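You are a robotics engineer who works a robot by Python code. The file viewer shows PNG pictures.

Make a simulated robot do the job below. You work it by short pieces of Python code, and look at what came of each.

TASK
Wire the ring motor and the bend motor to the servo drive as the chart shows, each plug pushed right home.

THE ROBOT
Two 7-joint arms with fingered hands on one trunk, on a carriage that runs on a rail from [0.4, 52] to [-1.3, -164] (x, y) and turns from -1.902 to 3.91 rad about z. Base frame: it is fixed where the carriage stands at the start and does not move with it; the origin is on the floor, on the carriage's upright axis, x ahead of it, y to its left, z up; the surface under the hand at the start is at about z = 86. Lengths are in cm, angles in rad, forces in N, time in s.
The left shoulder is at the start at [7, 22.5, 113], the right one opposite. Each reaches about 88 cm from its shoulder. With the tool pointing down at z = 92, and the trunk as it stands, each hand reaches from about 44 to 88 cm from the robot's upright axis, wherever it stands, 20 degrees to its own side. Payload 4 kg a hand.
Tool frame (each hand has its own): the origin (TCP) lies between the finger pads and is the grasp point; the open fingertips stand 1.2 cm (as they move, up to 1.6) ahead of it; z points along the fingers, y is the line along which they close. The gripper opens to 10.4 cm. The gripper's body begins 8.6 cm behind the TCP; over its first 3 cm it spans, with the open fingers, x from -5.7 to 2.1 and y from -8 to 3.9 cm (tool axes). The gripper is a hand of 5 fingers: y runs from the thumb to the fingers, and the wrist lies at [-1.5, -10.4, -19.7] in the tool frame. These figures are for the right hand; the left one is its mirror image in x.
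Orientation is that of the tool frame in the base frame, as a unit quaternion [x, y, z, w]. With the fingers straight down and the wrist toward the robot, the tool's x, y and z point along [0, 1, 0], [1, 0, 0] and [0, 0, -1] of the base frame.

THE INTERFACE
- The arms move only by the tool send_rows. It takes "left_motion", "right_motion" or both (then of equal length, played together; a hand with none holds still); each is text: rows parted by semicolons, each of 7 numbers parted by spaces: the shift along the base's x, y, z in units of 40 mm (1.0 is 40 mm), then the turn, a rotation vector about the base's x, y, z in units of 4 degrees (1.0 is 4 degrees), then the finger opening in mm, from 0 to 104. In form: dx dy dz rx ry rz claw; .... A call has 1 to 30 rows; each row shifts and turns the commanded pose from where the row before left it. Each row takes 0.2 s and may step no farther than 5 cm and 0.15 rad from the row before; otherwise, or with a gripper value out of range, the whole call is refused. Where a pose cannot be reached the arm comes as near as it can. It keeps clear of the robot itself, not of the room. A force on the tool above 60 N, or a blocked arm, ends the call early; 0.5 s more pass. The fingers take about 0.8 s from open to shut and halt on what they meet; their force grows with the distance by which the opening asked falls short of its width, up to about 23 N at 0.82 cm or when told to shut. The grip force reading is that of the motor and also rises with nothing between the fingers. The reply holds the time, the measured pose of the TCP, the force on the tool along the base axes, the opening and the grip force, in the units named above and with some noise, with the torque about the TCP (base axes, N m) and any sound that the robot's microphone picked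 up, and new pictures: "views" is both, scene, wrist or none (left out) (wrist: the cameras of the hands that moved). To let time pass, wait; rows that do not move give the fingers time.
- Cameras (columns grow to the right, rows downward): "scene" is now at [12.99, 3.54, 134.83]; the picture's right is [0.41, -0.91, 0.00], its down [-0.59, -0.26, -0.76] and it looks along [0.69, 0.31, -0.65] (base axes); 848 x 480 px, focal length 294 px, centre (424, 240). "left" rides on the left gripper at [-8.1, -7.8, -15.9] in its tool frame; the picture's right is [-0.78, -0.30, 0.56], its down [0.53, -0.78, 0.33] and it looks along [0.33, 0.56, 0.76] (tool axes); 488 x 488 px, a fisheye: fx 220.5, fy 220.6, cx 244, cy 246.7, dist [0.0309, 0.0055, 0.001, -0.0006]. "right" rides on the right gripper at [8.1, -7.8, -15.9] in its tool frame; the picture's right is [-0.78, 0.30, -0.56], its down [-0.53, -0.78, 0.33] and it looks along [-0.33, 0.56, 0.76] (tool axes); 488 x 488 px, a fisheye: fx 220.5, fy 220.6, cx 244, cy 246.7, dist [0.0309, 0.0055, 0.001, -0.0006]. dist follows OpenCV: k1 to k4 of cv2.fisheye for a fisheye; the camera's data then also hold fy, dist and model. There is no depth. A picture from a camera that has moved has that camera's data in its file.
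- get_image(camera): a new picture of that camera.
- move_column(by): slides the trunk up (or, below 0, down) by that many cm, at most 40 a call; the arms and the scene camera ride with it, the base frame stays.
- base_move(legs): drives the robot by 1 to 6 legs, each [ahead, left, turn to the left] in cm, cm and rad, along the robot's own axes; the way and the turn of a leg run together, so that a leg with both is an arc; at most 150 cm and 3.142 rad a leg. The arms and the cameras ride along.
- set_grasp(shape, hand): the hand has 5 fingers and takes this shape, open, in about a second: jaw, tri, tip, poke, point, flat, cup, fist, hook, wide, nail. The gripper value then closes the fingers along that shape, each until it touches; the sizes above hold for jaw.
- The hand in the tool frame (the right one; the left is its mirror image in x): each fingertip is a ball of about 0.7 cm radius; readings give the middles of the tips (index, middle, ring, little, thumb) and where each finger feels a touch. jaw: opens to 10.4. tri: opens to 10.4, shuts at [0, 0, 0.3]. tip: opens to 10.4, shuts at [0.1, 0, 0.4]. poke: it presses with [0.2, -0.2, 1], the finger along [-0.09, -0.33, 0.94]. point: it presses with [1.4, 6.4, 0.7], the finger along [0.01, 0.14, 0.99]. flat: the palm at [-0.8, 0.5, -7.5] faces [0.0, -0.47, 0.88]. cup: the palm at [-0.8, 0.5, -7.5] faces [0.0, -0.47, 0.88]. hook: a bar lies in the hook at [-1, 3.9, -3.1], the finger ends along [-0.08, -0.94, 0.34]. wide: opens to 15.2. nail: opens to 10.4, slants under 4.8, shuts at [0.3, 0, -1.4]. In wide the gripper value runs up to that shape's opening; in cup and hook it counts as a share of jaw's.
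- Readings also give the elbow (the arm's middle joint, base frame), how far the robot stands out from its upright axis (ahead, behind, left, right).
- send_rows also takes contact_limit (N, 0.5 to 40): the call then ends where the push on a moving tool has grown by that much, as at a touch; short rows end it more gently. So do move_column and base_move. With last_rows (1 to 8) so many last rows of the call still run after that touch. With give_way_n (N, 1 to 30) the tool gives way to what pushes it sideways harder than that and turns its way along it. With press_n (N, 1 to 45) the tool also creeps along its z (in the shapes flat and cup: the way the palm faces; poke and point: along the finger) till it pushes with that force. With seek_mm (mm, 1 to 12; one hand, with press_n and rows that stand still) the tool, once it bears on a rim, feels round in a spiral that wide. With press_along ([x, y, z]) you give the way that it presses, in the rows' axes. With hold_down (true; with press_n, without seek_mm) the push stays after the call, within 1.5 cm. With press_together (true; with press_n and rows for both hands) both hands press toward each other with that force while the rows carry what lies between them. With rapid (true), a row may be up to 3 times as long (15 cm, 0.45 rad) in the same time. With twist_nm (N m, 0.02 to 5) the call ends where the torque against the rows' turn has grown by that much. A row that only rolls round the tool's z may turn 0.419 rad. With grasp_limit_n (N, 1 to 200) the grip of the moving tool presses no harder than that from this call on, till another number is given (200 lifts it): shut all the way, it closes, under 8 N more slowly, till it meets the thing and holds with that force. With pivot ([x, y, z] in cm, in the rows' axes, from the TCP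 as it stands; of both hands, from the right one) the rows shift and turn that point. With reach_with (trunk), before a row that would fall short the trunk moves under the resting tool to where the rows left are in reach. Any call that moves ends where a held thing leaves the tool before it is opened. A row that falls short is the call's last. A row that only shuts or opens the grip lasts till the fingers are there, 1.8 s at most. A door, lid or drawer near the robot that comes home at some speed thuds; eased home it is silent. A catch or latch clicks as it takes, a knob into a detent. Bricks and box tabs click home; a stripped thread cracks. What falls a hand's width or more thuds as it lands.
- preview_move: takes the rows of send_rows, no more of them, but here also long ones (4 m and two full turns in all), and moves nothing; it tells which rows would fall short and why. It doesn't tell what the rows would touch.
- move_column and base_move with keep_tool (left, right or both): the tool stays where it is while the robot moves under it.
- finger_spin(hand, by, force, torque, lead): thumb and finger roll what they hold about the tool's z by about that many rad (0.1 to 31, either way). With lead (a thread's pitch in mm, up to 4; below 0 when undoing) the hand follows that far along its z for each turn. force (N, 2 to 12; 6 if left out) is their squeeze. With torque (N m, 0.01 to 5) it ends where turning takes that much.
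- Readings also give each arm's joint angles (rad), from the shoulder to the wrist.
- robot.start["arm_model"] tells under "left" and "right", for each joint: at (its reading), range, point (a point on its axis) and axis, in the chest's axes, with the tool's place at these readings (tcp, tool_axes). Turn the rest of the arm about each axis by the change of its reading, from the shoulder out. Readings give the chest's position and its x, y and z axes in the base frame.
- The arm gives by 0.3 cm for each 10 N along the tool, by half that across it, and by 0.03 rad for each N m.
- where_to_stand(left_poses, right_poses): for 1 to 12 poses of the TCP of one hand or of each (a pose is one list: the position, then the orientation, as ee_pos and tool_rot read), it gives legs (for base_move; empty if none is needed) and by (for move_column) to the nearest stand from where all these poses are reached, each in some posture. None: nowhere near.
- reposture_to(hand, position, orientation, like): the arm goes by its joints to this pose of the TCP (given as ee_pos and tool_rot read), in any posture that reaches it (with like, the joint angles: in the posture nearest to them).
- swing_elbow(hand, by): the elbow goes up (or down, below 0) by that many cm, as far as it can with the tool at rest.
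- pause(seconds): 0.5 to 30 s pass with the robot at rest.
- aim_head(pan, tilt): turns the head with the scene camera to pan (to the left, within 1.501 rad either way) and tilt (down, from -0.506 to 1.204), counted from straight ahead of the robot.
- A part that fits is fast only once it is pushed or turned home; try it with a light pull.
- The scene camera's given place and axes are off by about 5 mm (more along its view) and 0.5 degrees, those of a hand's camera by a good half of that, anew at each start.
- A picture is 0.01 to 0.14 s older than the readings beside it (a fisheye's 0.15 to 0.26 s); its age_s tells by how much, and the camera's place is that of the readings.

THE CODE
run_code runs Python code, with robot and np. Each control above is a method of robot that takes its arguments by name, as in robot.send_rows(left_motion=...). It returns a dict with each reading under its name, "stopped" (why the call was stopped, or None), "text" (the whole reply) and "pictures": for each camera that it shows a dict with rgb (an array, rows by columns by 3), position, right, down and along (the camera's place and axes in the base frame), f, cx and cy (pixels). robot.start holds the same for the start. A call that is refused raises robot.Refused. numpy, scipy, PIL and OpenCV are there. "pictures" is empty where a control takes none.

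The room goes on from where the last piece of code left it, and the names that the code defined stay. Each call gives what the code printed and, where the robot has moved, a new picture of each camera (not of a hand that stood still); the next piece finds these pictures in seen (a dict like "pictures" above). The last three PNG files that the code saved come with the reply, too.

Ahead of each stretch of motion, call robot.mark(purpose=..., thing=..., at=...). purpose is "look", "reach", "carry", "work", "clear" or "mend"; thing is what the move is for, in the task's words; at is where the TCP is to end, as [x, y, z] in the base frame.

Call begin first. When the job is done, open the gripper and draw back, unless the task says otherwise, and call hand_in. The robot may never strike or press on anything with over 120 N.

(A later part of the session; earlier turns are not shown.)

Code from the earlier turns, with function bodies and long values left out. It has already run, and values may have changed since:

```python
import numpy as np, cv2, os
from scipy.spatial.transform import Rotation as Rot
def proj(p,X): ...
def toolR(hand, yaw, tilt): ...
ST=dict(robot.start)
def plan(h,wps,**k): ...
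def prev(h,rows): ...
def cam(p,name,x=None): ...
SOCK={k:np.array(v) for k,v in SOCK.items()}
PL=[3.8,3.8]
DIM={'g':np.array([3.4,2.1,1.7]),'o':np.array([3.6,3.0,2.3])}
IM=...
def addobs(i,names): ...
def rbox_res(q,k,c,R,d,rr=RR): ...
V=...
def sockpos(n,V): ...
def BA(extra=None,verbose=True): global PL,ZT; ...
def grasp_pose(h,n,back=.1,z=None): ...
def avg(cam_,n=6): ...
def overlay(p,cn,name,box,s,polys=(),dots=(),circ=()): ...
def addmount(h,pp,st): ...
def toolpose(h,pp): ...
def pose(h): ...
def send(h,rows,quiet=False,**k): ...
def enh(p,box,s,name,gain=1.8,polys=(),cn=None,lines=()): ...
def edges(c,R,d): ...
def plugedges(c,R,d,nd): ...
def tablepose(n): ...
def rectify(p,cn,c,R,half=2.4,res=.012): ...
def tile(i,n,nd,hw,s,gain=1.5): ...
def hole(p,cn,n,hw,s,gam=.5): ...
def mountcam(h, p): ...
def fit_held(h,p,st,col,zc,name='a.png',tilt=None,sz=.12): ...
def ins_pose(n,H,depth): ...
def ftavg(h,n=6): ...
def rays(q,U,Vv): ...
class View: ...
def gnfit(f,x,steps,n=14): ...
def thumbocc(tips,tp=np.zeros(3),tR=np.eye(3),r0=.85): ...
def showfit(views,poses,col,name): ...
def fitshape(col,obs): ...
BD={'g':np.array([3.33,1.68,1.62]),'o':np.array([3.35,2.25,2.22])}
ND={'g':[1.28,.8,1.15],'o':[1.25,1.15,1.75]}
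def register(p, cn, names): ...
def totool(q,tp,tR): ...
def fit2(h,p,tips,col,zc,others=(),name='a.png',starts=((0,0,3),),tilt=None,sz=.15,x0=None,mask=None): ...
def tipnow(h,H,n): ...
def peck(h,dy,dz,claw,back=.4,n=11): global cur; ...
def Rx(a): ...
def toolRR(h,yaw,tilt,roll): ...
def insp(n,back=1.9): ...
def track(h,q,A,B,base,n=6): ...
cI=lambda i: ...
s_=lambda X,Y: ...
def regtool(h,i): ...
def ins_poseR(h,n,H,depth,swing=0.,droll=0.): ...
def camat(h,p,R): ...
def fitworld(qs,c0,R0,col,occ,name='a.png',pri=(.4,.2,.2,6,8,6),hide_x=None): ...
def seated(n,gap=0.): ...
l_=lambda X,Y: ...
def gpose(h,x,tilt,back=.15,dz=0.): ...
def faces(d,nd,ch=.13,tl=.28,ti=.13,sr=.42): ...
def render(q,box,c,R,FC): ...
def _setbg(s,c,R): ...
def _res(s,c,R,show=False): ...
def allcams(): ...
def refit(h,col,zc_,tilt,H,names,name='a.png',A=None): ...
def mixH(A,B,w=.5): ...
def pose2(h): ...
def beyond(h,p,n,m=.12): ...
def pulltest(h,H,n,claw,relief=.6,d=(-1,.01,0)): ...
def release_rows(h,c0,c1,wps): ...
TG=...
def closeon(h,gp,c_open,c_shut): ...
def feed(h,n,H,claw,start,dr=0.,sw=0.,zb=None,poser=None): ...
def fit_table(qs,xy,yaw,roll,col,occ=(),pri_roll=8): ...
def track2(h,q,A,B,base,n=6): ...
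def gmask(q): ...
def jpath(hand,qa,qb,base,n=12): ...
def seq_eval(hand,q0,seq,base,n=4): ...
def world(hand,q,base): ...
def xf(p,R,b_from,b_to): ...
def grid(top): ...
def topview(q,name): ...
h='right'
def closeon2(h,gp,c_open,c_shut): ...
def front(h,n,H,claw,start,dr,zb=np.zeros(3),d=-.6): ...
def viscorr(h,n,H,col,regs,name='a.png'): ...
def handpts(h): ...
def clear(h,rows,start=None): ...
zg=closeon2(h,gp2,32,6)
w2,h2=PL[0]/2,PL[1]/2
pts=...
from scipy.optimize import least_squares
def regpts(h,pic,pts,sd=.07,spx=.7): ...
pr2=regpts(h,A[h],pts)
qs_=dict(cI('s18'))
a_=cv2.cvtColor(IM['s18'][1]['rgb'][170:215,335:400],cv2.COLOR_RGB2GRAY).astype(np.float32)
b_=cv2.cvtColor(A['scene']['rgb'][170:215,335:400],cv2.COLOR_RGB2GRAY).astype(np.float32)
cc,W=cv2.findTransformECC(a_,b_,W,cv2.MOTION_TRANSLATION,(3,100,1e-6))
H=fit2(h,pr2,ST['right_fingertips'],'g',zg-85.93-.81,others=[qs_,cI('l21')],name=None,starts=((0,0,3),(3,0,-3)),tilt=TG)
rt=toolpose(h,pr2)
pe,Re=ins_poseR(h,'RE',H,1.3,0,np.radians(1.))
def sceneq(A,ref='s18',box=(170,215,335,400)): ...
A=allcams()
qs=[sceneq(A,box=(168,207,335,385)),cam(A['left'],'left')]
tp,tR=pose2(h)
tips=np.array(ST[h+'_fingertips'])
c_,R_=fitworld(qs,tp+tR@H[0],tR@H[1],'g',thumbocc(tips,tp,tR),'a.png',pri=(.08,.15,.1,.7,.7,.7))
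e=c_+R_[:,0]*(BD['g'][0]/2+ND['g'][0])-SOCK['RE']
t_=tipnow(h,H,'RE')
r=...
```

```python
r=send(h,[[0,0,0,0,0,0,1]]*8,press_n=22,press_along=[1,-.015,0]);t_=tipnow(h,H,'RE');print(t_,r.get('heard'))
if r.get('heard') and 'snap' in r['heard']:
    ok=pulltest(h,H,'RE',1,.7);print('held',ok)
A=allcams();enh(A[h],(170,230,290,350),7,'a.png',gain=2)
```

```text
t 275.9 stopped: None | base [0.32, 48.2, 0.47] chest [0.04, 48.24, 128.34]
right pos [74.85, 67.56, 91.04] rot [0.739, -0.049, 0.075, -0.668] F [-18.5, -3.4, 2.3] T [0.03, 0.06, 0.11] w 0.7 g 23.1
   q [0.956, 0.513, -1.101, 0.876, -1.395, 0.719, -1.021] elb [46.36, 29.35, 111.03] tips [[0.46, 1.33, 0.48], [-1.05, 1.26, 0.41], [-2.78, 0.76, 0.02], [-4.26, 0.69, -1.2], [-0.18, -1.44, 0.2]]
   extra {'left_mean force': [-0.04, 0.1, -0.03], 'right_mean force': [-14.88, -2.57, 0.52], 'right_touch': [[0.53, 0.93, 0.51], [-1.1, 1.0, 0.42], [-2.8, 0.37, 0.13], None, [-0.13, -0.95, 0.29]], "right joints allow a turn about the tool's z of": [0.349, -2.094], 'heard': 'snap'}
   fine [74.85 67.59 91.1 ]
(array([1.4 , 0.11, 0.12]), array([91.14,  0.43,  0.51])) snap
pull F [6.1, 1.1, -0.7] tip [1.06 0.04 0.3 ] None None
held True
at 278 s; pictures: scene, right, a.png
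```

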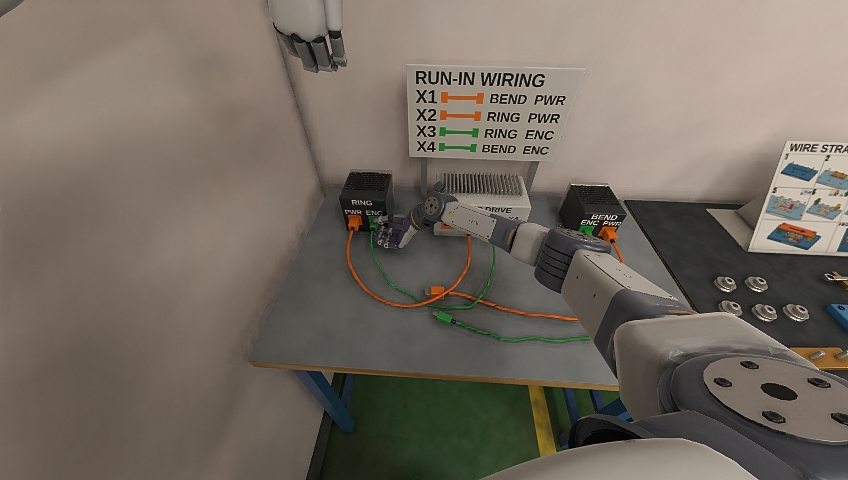

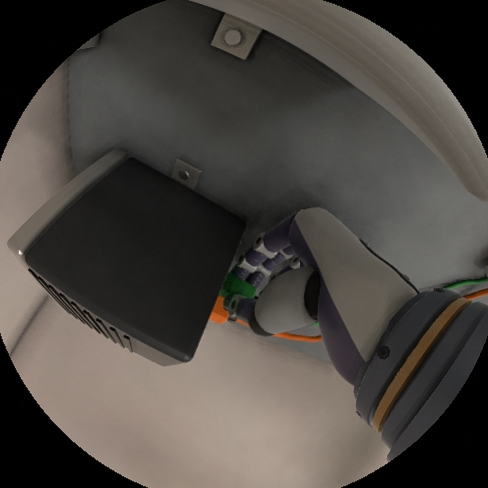

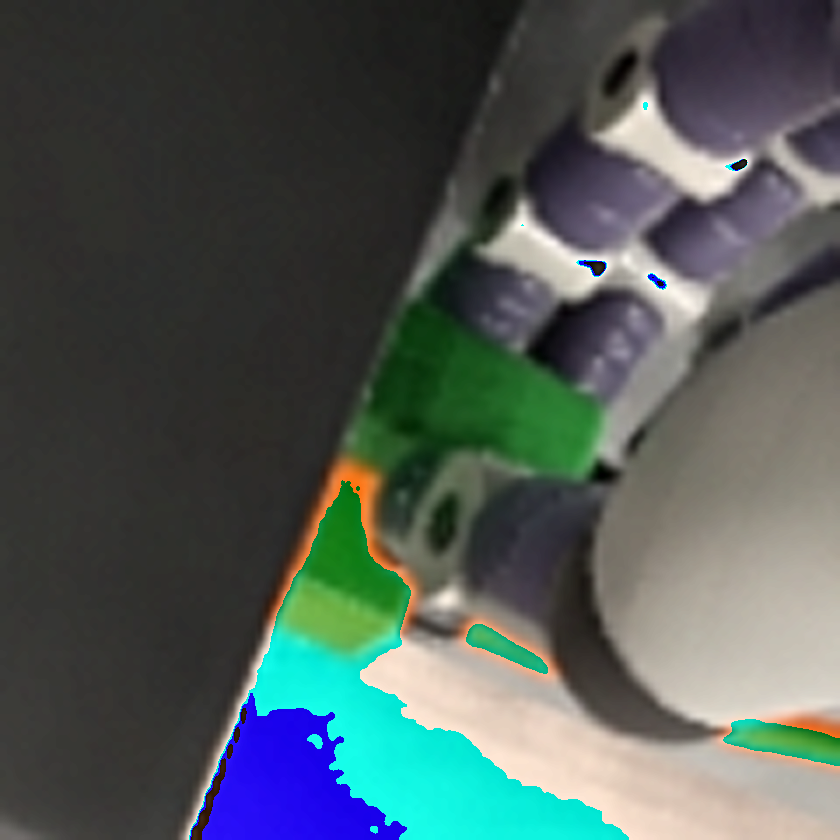

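```python
F_,vs,xy2,rl=fit_table([sceneq(A,box=(168,207,335,385))],[48.4,47.7],1.35,0,'g',pri_roll=1)
gp,gR=gpose(h,xy2,TG,back=.25,dz=-.08);print(gp)
wps=[(np.array([69,62.5,96.]),toolRR(h,.15,TG,np.radians(50)),30),(np.array([58,54,98.]),toolRR(h,.8,TG,np.radians(15)),28),(gp+[.8,.8,6],gR,28)]
rows=release_rows(h,15,25,wps);prev(h,rows);clear(h,rows)
robot.mark(purpose='clear',thing='green plug in RING ENC',at=[74.2,64.8,91.7])
r=send(h,rows[:5],quiet=True);print(r['stopped'],r['right_ft_force'],r.get('heard'));assert not r['stopped']
robot.mark(purpose='reach',thing='green plug for X4',at=gp.tolist())
r=send(h,rows[5:])
A=allcams();topview(cam(A[h],h),'b.png')
enh(A[h],(120,130,400,400),4,'a.png',gain=1.6)
```

```text
scene shift 0.988 [-0.  -0.2]
c [48.59 47.93 86.77] yaw 1.251 pitch 0.2 roll 0.1 +- [0.05 1.62 0.95] cost 39.4 28.0
[48.51 47.69 87.41]
21 rows: every row is in reach
right fingertips at the last pose, as now bent (base frame): [[50.5, 48.7, 92.8], [49.9, 47.2, 92.6], [48.8, 45.7, 92.6], [48.3, 44.1, 93.5], [47.8, 49.1, 92.9]]
[(np.float64(0.6), 0), (np.float64(0.6), 0), (np.float64(0.6), 0), (np.float64(0.7), 0), (np.float64(1.4), 0), (np.float64(2.8), 0), (np.float64(4.5), 0), (np.float64(5.8), 6), (np.float64(6.7), 2), (np.float64(7.2), 2), (np.float64(7.8), 2), (np.float64(8.7), 2), (np.float64(9.9), 2), (np.float64(11.2), 2), (np.float64(12.7), 2), (np.float64(14.2), 2), (np.float64(15.7), 2), (np.float64(17.3), 2), (np.float64(19.1), 2), (np.float64(20.6), 2), (np.float64(21.4), 2)]
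None [0.1, -0.2, -0.9] None
t 283.2 stopped: None | base [0.32, 48.2, 0.47] chest [0.5, 48.34, 128.06]
right pos [49.01, 48.59, 93.25] rot [0.806, 0.583, 0.084, -0.06] F [0.0, -0.4, -0.6] T [-0.01, -0.01, 0.01] w 2.89 g 0.1
   q [1.356, 0.916, -1.965, 2.321, -2.663, 1.602, -0.689] elb [47.91, 18.38, 122.57] tips [[0.65, 2.08, 0.43], [-1.08, 2.1, 0.43], [-2.82, 2.05, 0.04], [-4.29, 2.35, -1.2], [0.03, -2.21, 0.32]]
   extra {"right joints allow a turn about the tool's z of": [4.363, -0.349]}
   fine [48.92 48.52 93.32]
at 283 s; pictures: scene, right, b.png, a.png
```

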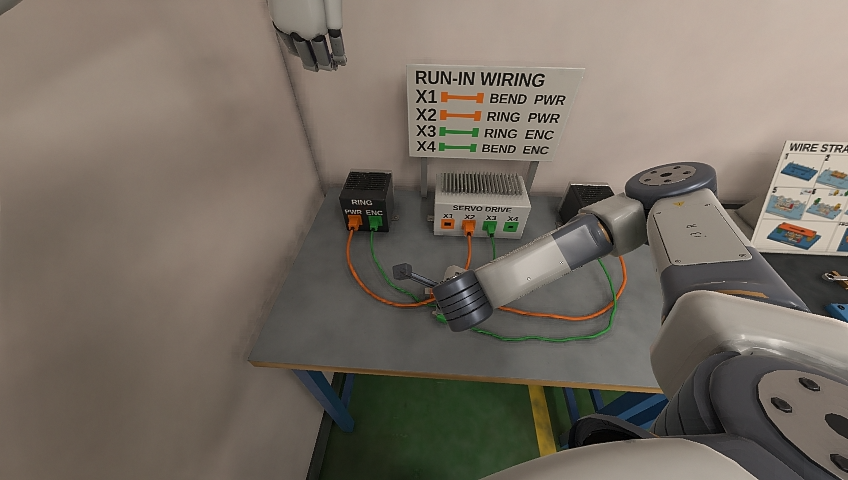

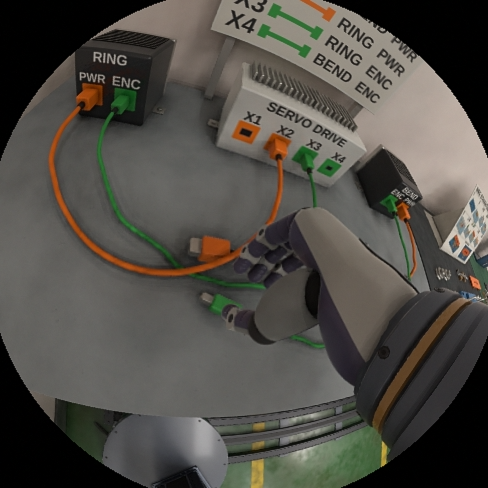

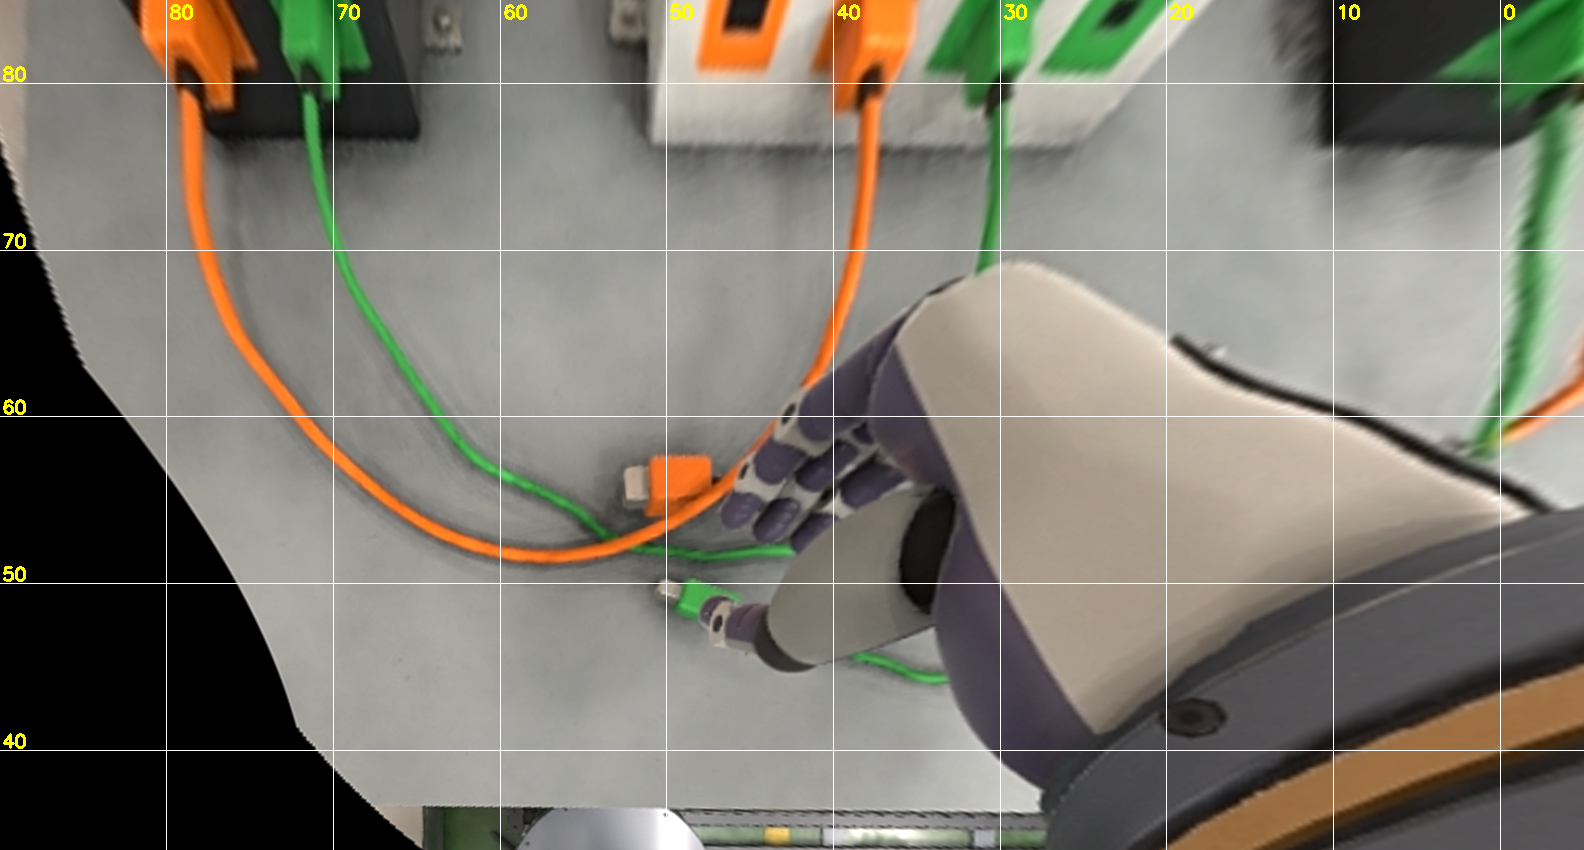

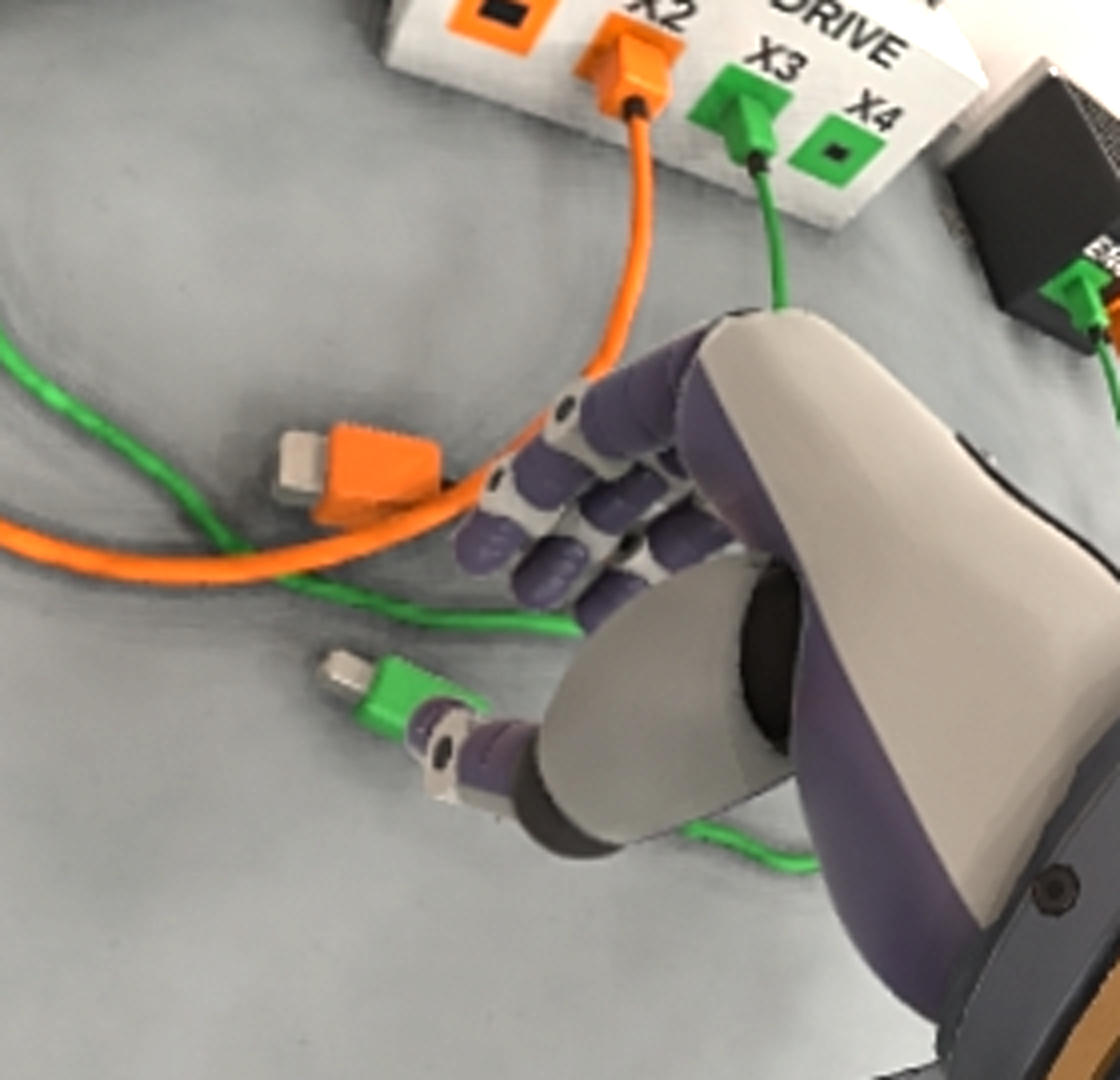

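```python
IM['r22']=('right',A['right']);addobs('r22','X1 X4');BA(verbose=False)
tp,tR=toolpose(h,A[h]);tips=np.array(ST[h+'_fingertips'])
F_,vs,xy,rl=fit_table([cam(A[h],h)],xy2[:2],xy2[2],0,'g',occ=thumbocc(tips,tp,tR),pri_roll=1)
xy3=np.r_[(xy[:2]+xy2[:2])/2,1.27];gp,gR=gpose(h,xy3,TG,back=.25,dz=-.1)
rows=plan(h,[(gp+[-.15,0,1.2],gR,27)],v=2.0);prev(h,rows)
r=send(h,rows)
A=allcams();tp,tR=toolpose(h,A[h]);tips=np.array(ST[h+'_fingertips'])
F_,vs,xy,rl=fit_table([cam(A[h],h)],xy3[:2],xy3[2],0,'g',pri_roll=1);showfit(vs,[F_],'g','a.png');print(pose(h)[0],ST[h+'_ee_pos'])
```

```text
it 3 cost 1622.9585152687755 9840
c [48.67 47.9  86.82] yaw 1.249 pitch -1.2 roll 0.1 +- [0.03 1.01 0.84] cost 40.7 18.1
5 rows: every row is in reach
right fingertips at the last pose, as now bent (base frame): [[50.7, 47.7, 88.2], [50.2, 46.1, 87.9], [49.7, 44.4, 87.9], [49.5, 42.7, 88.8], [46.4, 48.4, 88.2]]
t 284.7 stopped: None | base [0.33, 48.2, 0.47] chest [0.5, 48.34, 128.06]
right pos [48.46, 47.75, 88.54] rot [0.801, 0.59, 0.083, -0.062] F [-0.4, 0.0, 0.2] T [0.01, 0.0, -0.02] w 2.82 g 0.1
   q [1.258, 0.906, -2.025, 2.251, -2.794, 1.534, -0.653] elb [47.03, 18.18, 120.27] tips [[0.65, 2.08, 0.43], [-1.08, 2.1, 0.43], [-2.82, 2.05, 0.04], [-4.29, 2.35, -1.2], [0.01, -2.05, 0.34]]
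   extra {"right joints allow a turn about the tool's z of": [4.363, -0.175]}
   fine [48.6  47.8  88.51]
c [48.83 48.06 86.85] yaw 1.26 pitch -1.6 roll 0.3 +- [0.02 0.53 0.72] cost 108.8 21.2
[48.6  47.8  88.51] [48.46, 47.75, 88.54]
at 285 s; pictures: scene, right, a.png
```

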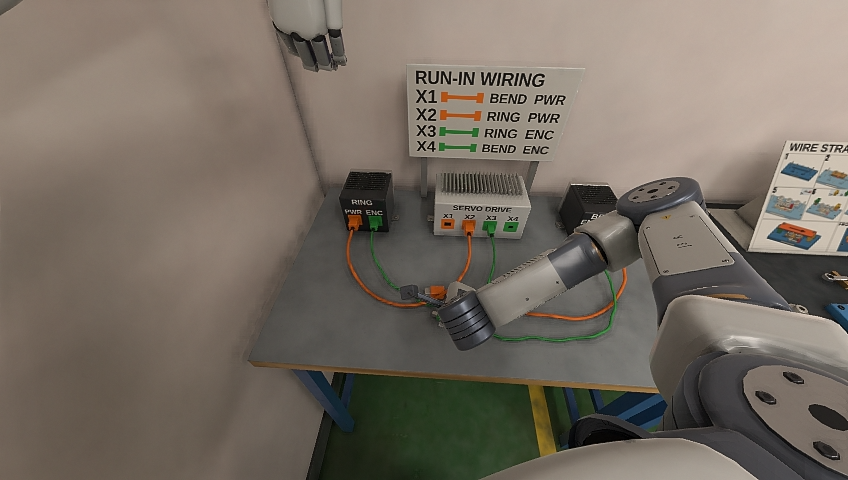

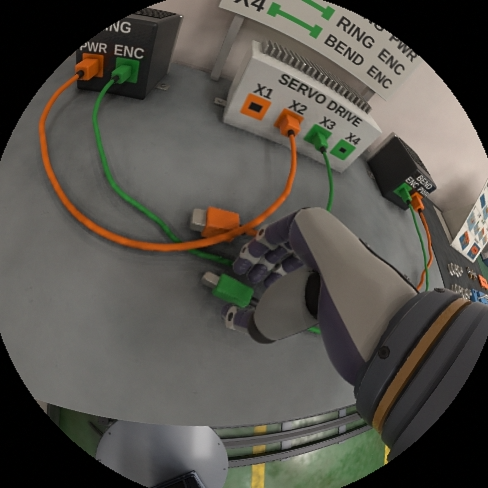

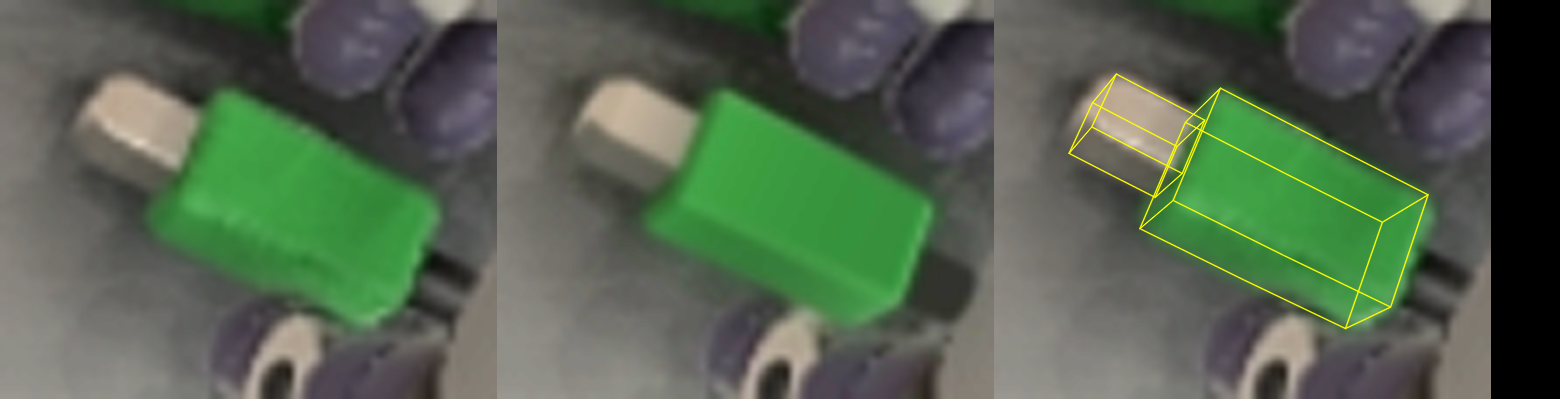

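```python
gpx,_=gpose(h,xy,TG,back=.25,dz=-.1);gpx[:2]+=(pose2(h)[0]-pose(h)[0])[:2]
p,R=pose2(h);d=gpx-p;print(d)
r=send(h,[np.r_[d[:2]*.7/4,d[2]*.5/4,0,0,0,27],np.r_[d[:2]*.3/4,d[2]*.35/4,0,0,0,27],[0,0,d[2]*.15/4,0,0,0,27],[0,0,0,0,0,0,23],[0,0,0,0,0,0,4],[0,0,0,0,0,0,4]])
zg=pose2(h)[0][2];p,R=pose(h)
vp=np.array([68.5,SOCK['X4'][1]-.7,92.2]);vR=toolRR(h,0,TG,np.radians(86))
wps=[(p+[.2,-.6,3.5],toolR(h,1.2,TG),4),(np.array([53,40,96.5]),toolRR(h,.75,TG,np.radians(15)),4),(np.array([61,31.5,96.5]),toolRR(h,.2,TG,np.radians(55)),4),(vp,vR,4)]
rows=plan(h,wps,v=2.8,w=.125);prev(h,rows);clear(h,rows)
```

```text
[ 0.16  0.02 -1.14]
t 287.0 stopped: None | base [0.33, 48.2, 0.47] chest [0.49, 48.34, 128.06]
right pos [48.62, 47.68, 87.42] rot [0.801, 0.59, 0.083, -0.061] F [0.4, -0.2, 2.0] T [-0.01, -0.05, -0.01] w 1.88 g 16.0
   q [1.241, 0.897, -2.03, 2.225, -2.813, 1.518, -0.644] elb [47.22, 18.26, 120.06] tips [[0.64, 1.56, 0.23], [-1.1, 1.53, 0.35], [-2.81, 1.24, 0.01], [-4.33, 1.45, -1.22], [-0.02, -1.19, 0.14]]
   extra {'left_mean force': [0.08, 0.0, 0.05], 'right_mean force': [0.43, -0.17, 1.54], 'right_touch': [[0.48, 1.11, 0.34], [-1.08, 1.07, 0.36], [-2.79, 0.86, 0.43], None, [0.05, -0.74, 0.23]], "right joints allow a turn about the tool's z of": [4.363, 0.0]}
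   fine [48.59 47.64 87.42]
20 rows: every row is in reach
right fingertips at the last pose, as now bent (base frame): [[69.2, 28.7, 90.5], [67.5, 29.1, 90.5], [65.8, 29.2, 90.9], [64.1, 28.3, 90.8], [68.6, 28.9, 93.3]]
[(np.float64(22.1), 2), (np.float64(22.0), 2), (np.float64(21.6), 2), (np.float64(20.8), 2), (np.float64(19.8), 2), (np.float64(18.9), 2), (np.float64(18.1), 2), (np.float64(17.2), 2), (np.float64(16.5), 2), (np.float64(15.8), 2), (np.float64(15.2), 2), (np.float64(14.6), 2), (np.float64(13.9), 2), (np.float64(13.3), 2), (np.float64(12.4), 2), (np.float64(11.2), 1), (np.float64(9.9), 1), (np.float64(6.8), 8), (np.float64(4.0), 8), (np.float64(2.7), 8)]
at 287 s; pictures: scene, right
```

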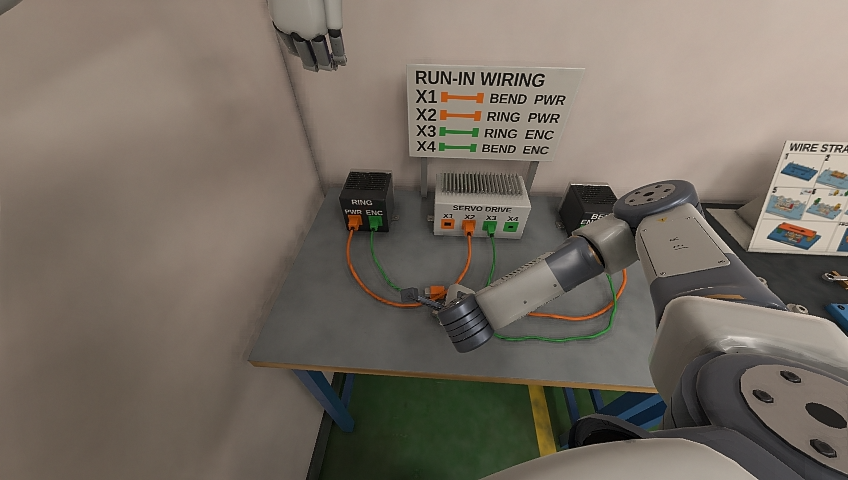

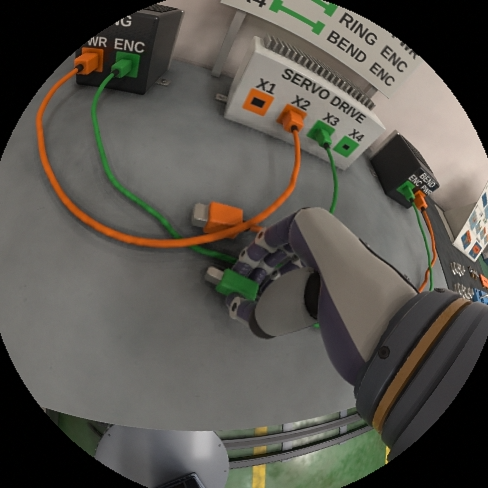

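```python
robot.mark(purpose='carry',thing='green plug to X4',at=[74.6,28.6,91.0])
rows[len(rows)//2:,6]=0
r=send(h,rows)
A=allcams();topview(cam(A['scene'],'scene'),'b.png')
enh(A[h],(0,0,488,488),2,'a.png',gain=1.5)
```

```text
t 291.5 stopped: None | base [0.33, 48.2, 0.47] chest [0.44, 48.27, 128.32]
right pos [68.49, 28.75, 92.09] rot [0.728, -0.072, 0.078, -0.678] F [0.5, 0.9, -0.4] T [0.0, 0.01, 0.01] w 1.53 g 15.6
   q [1.072, 1.374, -1.777, 1.232, -0.234, 0.794, -1.922] elb [38.66, 5.54, 123.73] tips [[0.62, 1.64, 0.33], [-1.06, 1.69, 0.43], [-2.82, 1.0, 0.01], [-4.33, 1.28, -1.21], [0.16, -1.2, 0.15]]
   extra {'right_touch': [[0.57, 1.11, 0.41], [-1.09, 1.06, 0.47], [-2.49, 0.63, 0.09], None, [0.19, -0.7, 0.28]], "right joints allow a turn about the tool's z of": [0.873, -0.524]}
   fine [68.54 28.59 92.23]
at 292 s; pictures: scene, right, b.png, a.png
```

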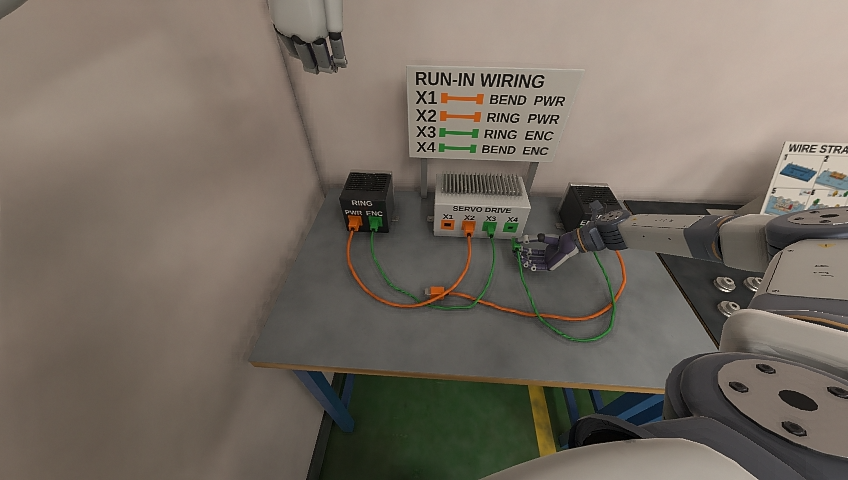

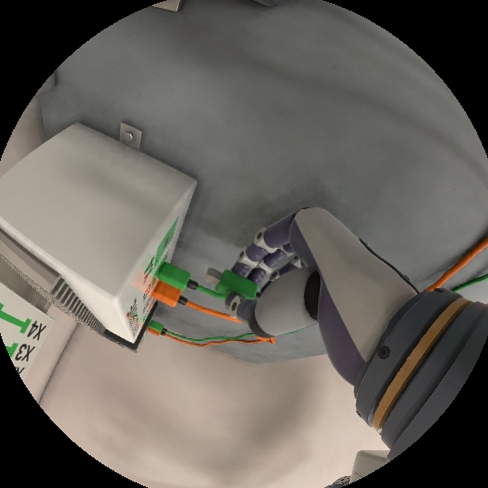

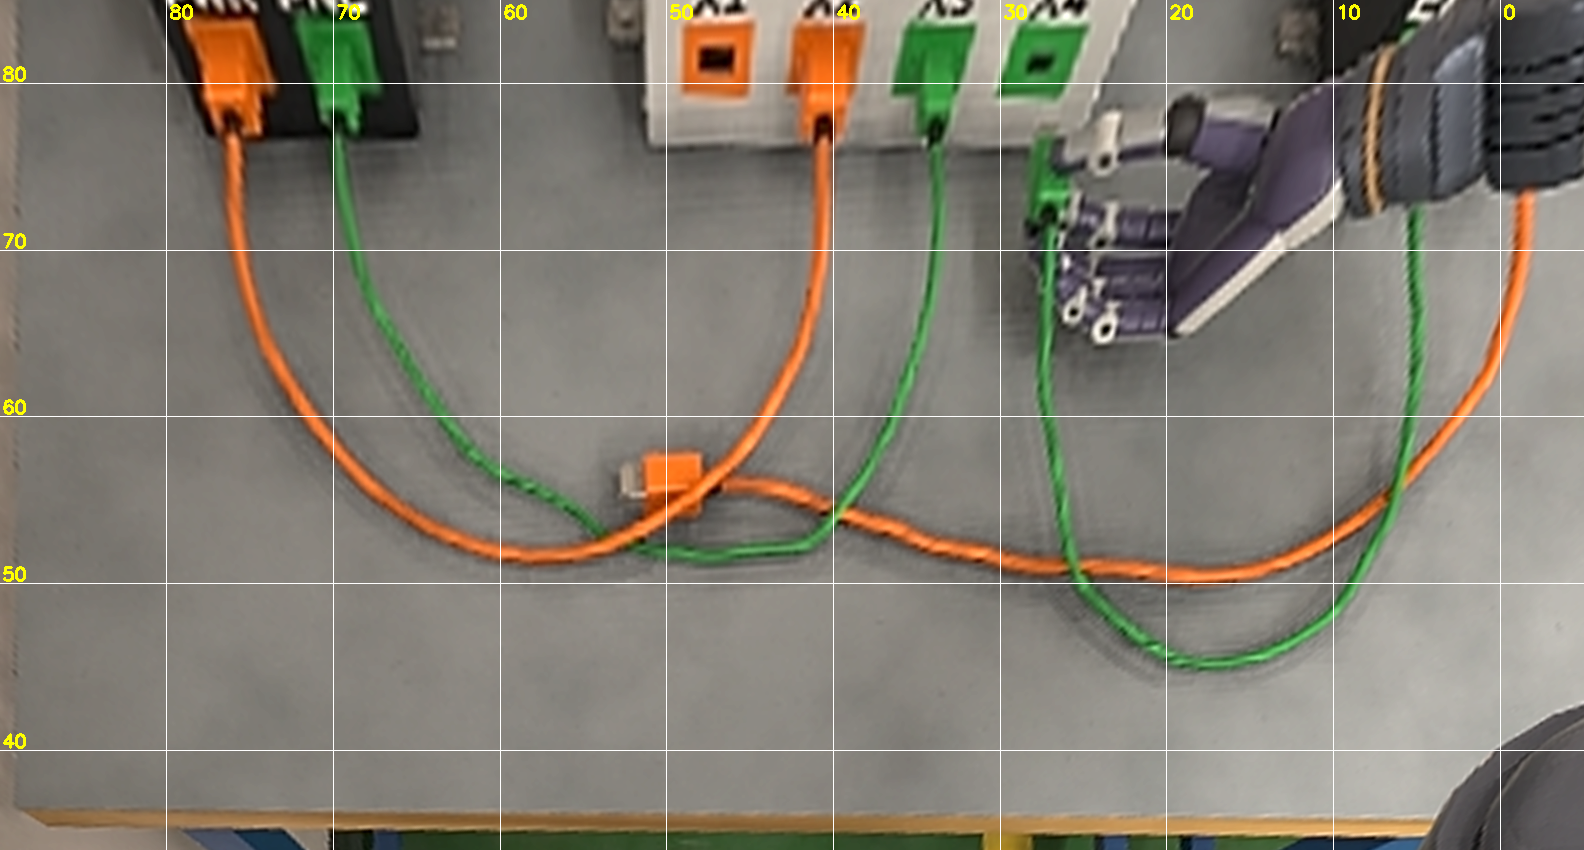

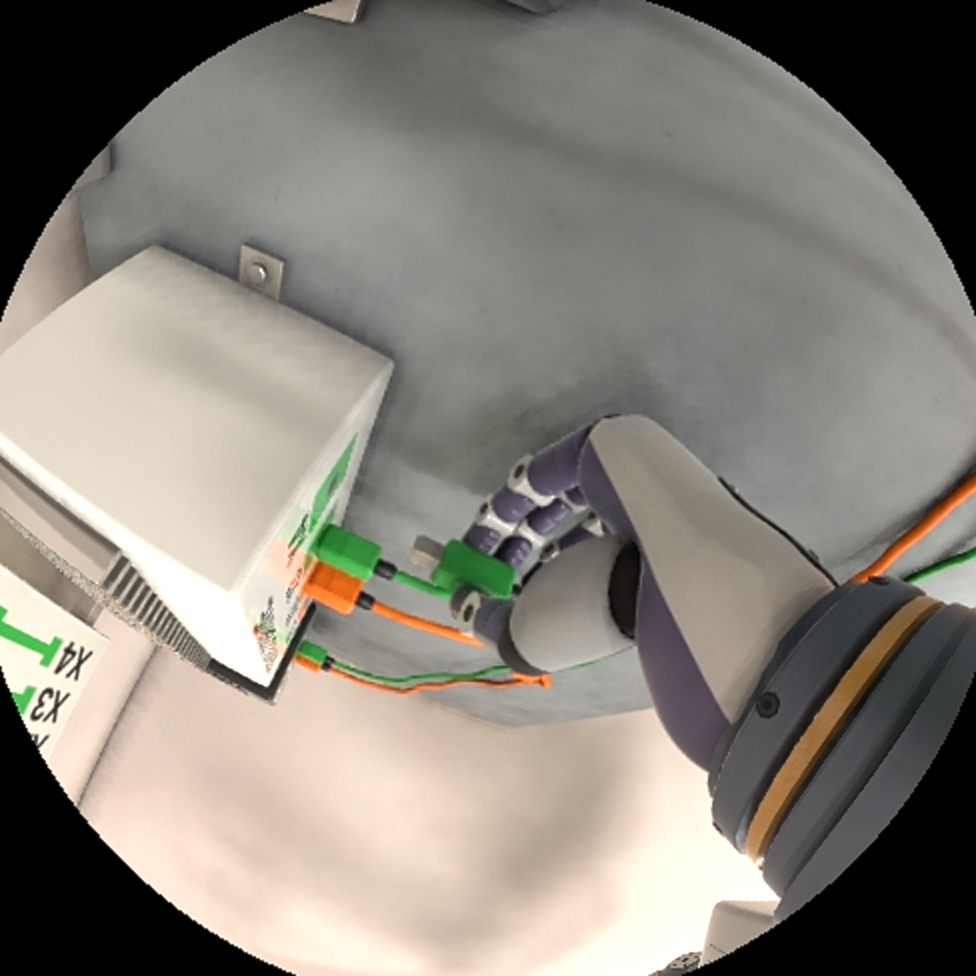

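```python
IM['s23']=('scene',A['scene']);addobs('s23','X1 X4');BA(verbose=False);print(SOCK['X4'],V['ns23'])
s4,R4=sockpos('X4',V)
cs=[s4+R4@np.array([0,a*w2,b*h2]) for a,b in((-1,-1),(-1,1),(1,1),(1,-1))]
print(proj(cam(A[h],h),cs+[s4]))
t=enh(A[h],(140,205,210,305),11,'b.png',gain=1.25,cn=h,lines=list(zip(cs,cs[1:]+cs[:1]))+list(plugedges(*seated('X3'),DIM['g']-.06,ND['g']))[:12])
```

```text
it 0 cost 1629.2277925800677 9929
[76.35 29.29 90.88] [-0.   -0.   -0.01  0.   -0.    0.01]
[[178.6  213.65]
 [157.69 244.71]
 [154.36 265.03]
 [172.08 236.34]
 [165.78 239.98]]
at 292 s; pictures: b.png
```

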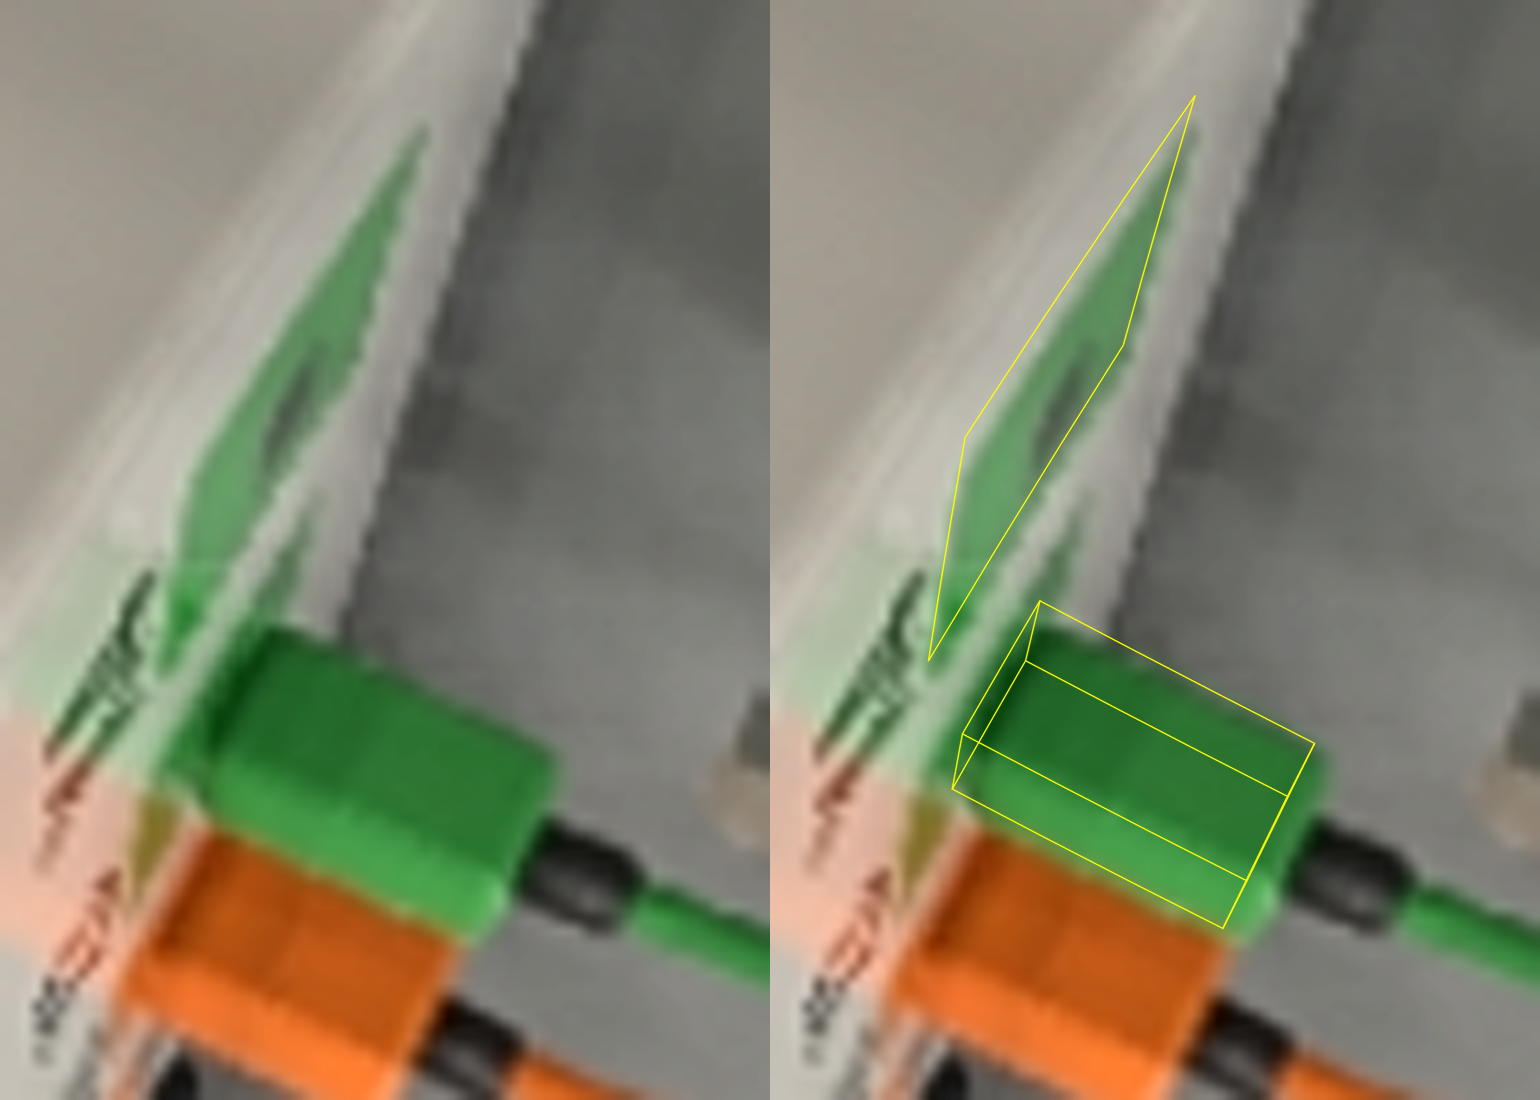

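```python
pts=list(zip(cs+[s4],[(179.1,215.5),(157.5,247.8),(154.4,267.5),(172.5,238.3),(166.3,242.6)]))
pr2=regpts(h,A[h],pts)
H=fit2(h,pr2,ST['right_fingertips'],'g',zg-85.93-.81,others=[cI('s23')],name='a.png',starts=((0,0,3),(3,0,-3)),tilt=TG)
rt=toolpose(h,pr2);print(rt[0],rt[0]+rt[1]@H[2]-SOCK['X4'])
pe,Re=ins_poseR(h,'X4',H,1.3,0,np.radians(.5));print(pe,camat(h,pe,Re),Rot.from_matrix(Re@toolR(h,0,TG).T).as_euler('xyz',degrees=True))
```

```text
shift [ 0.11  0.   -0.19] res px [-0.3  0.1  0.3 -0.7  0.1 -0.3 -0.3 -0.1 -0.4 -0.5]
x [ 0.08 -0.01 -0.04  6.5   1.23 -0.09] +- [0.02 0.02 0.04 1.42 1.02 0.69] cost 111.3 centre [ 0.28 -0.24 -0.72] tip [ 3.23 -0.24 -0.78]
x [ 0.09  0.01 -0.02  6.73  1.21 -0.22] +- [0.02 0.02 0.04 1.38 1.01 0.69] cost 111.2 centre [ 0.29 -0.22 -0.7 ] tip [ 3.24 -0.23 -0.76]
[68.65 28.6  92.06] [-4.46  0.04  0.9 ]
[74.39 28.64 91.18] [ 78.51  12.23 100.82] [83.78 -0.28 -1.58]
at 292 s; pictures: a.png
```

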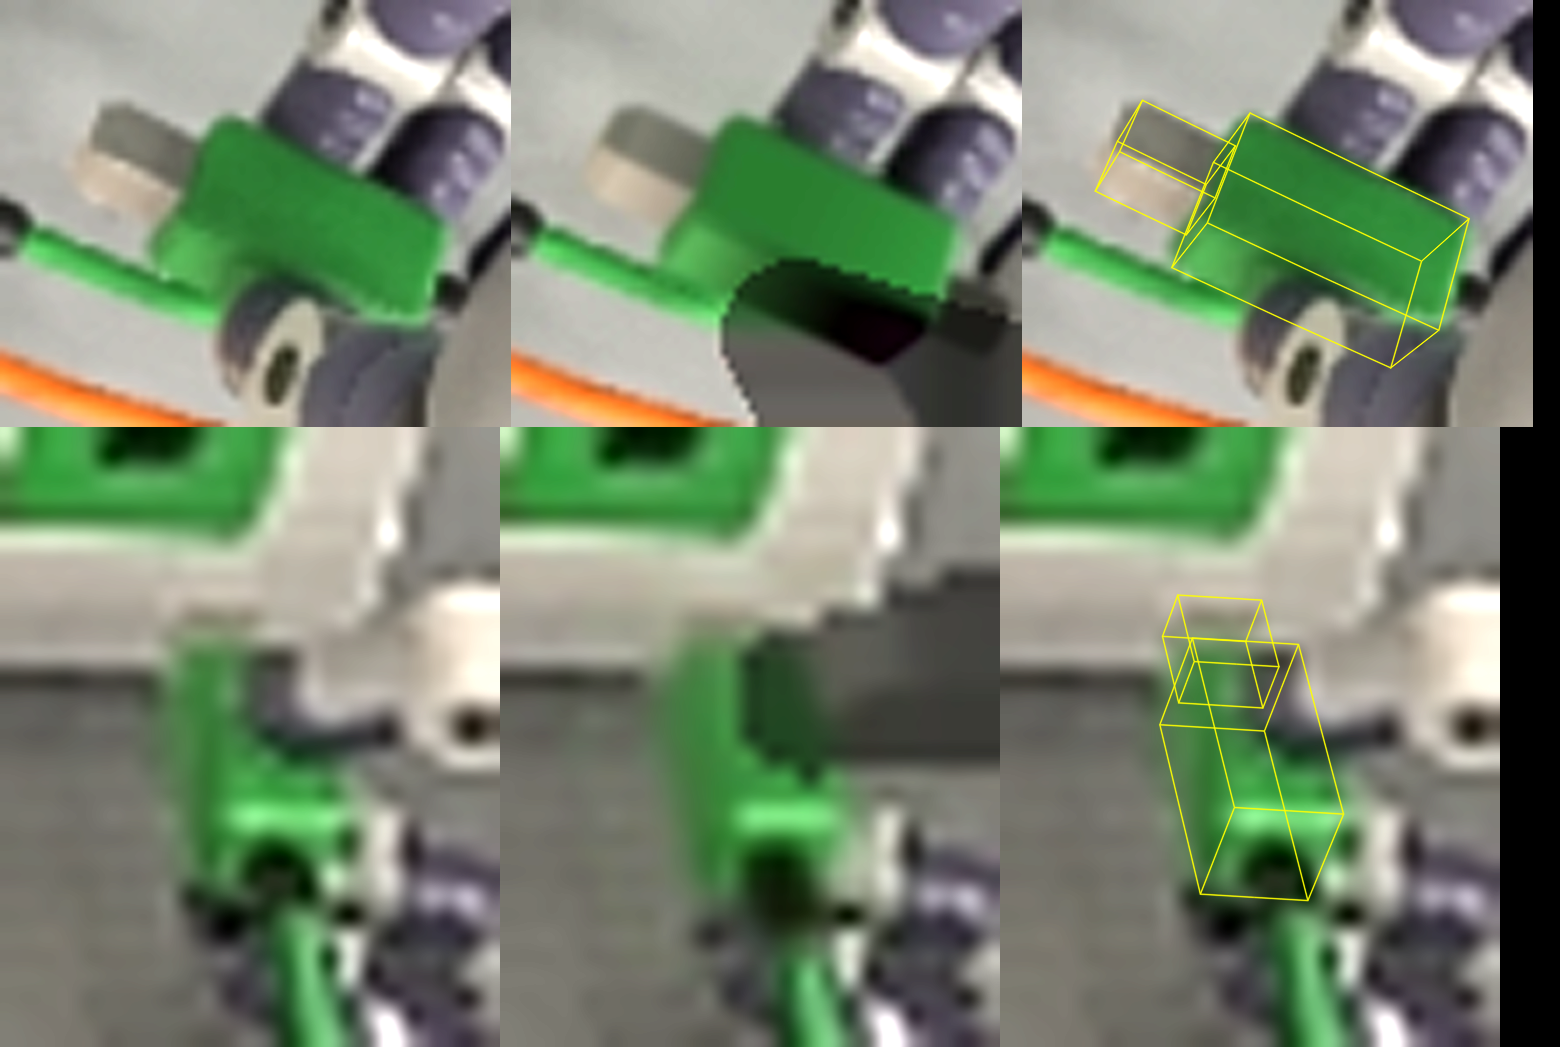

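```python
front(h,'X4',H,0,rt,1.,zb=np.array([0,-.03,-.03]))
A=allcams();qs=[sceneq(A,ref='s23',box=(170,215,430,500))]
tp,tR=pose2(h);tips=np.array(ST[h+'_fingertips'])
c_,R_=fitworld(qs,tp+tR@H[0],tR@H[1],'g',thumbocc(tips,tp,tR),'a.png',pri=(.08,.15,.1,.7,.7,.7))
e=c_+R_[:,0]*(BD['g'][0]/2+ND['g'][0])-SOCK['X4'];print('tip by pictures',e)
```

```text
F [-0.5, 0.0, -0.2] [-0.01, 0.02, 0.01] None
tip by picture pose [-0.83  0.13  0.08] by reading [-0.73  0.22  0.07] [91.04  0.14 -0.3 ]
scene shift 0.997 [ 0.06 -0.  ]
x [ 0.03 -0.05  0.05 -0.04  0.1   0.09] +- [0.07 0.05 0.08 0.7  0.69 0.66]
tip by pictures [-0.76  0.13  0.12]
at 293 s; pictures: scene, right, a.png
```

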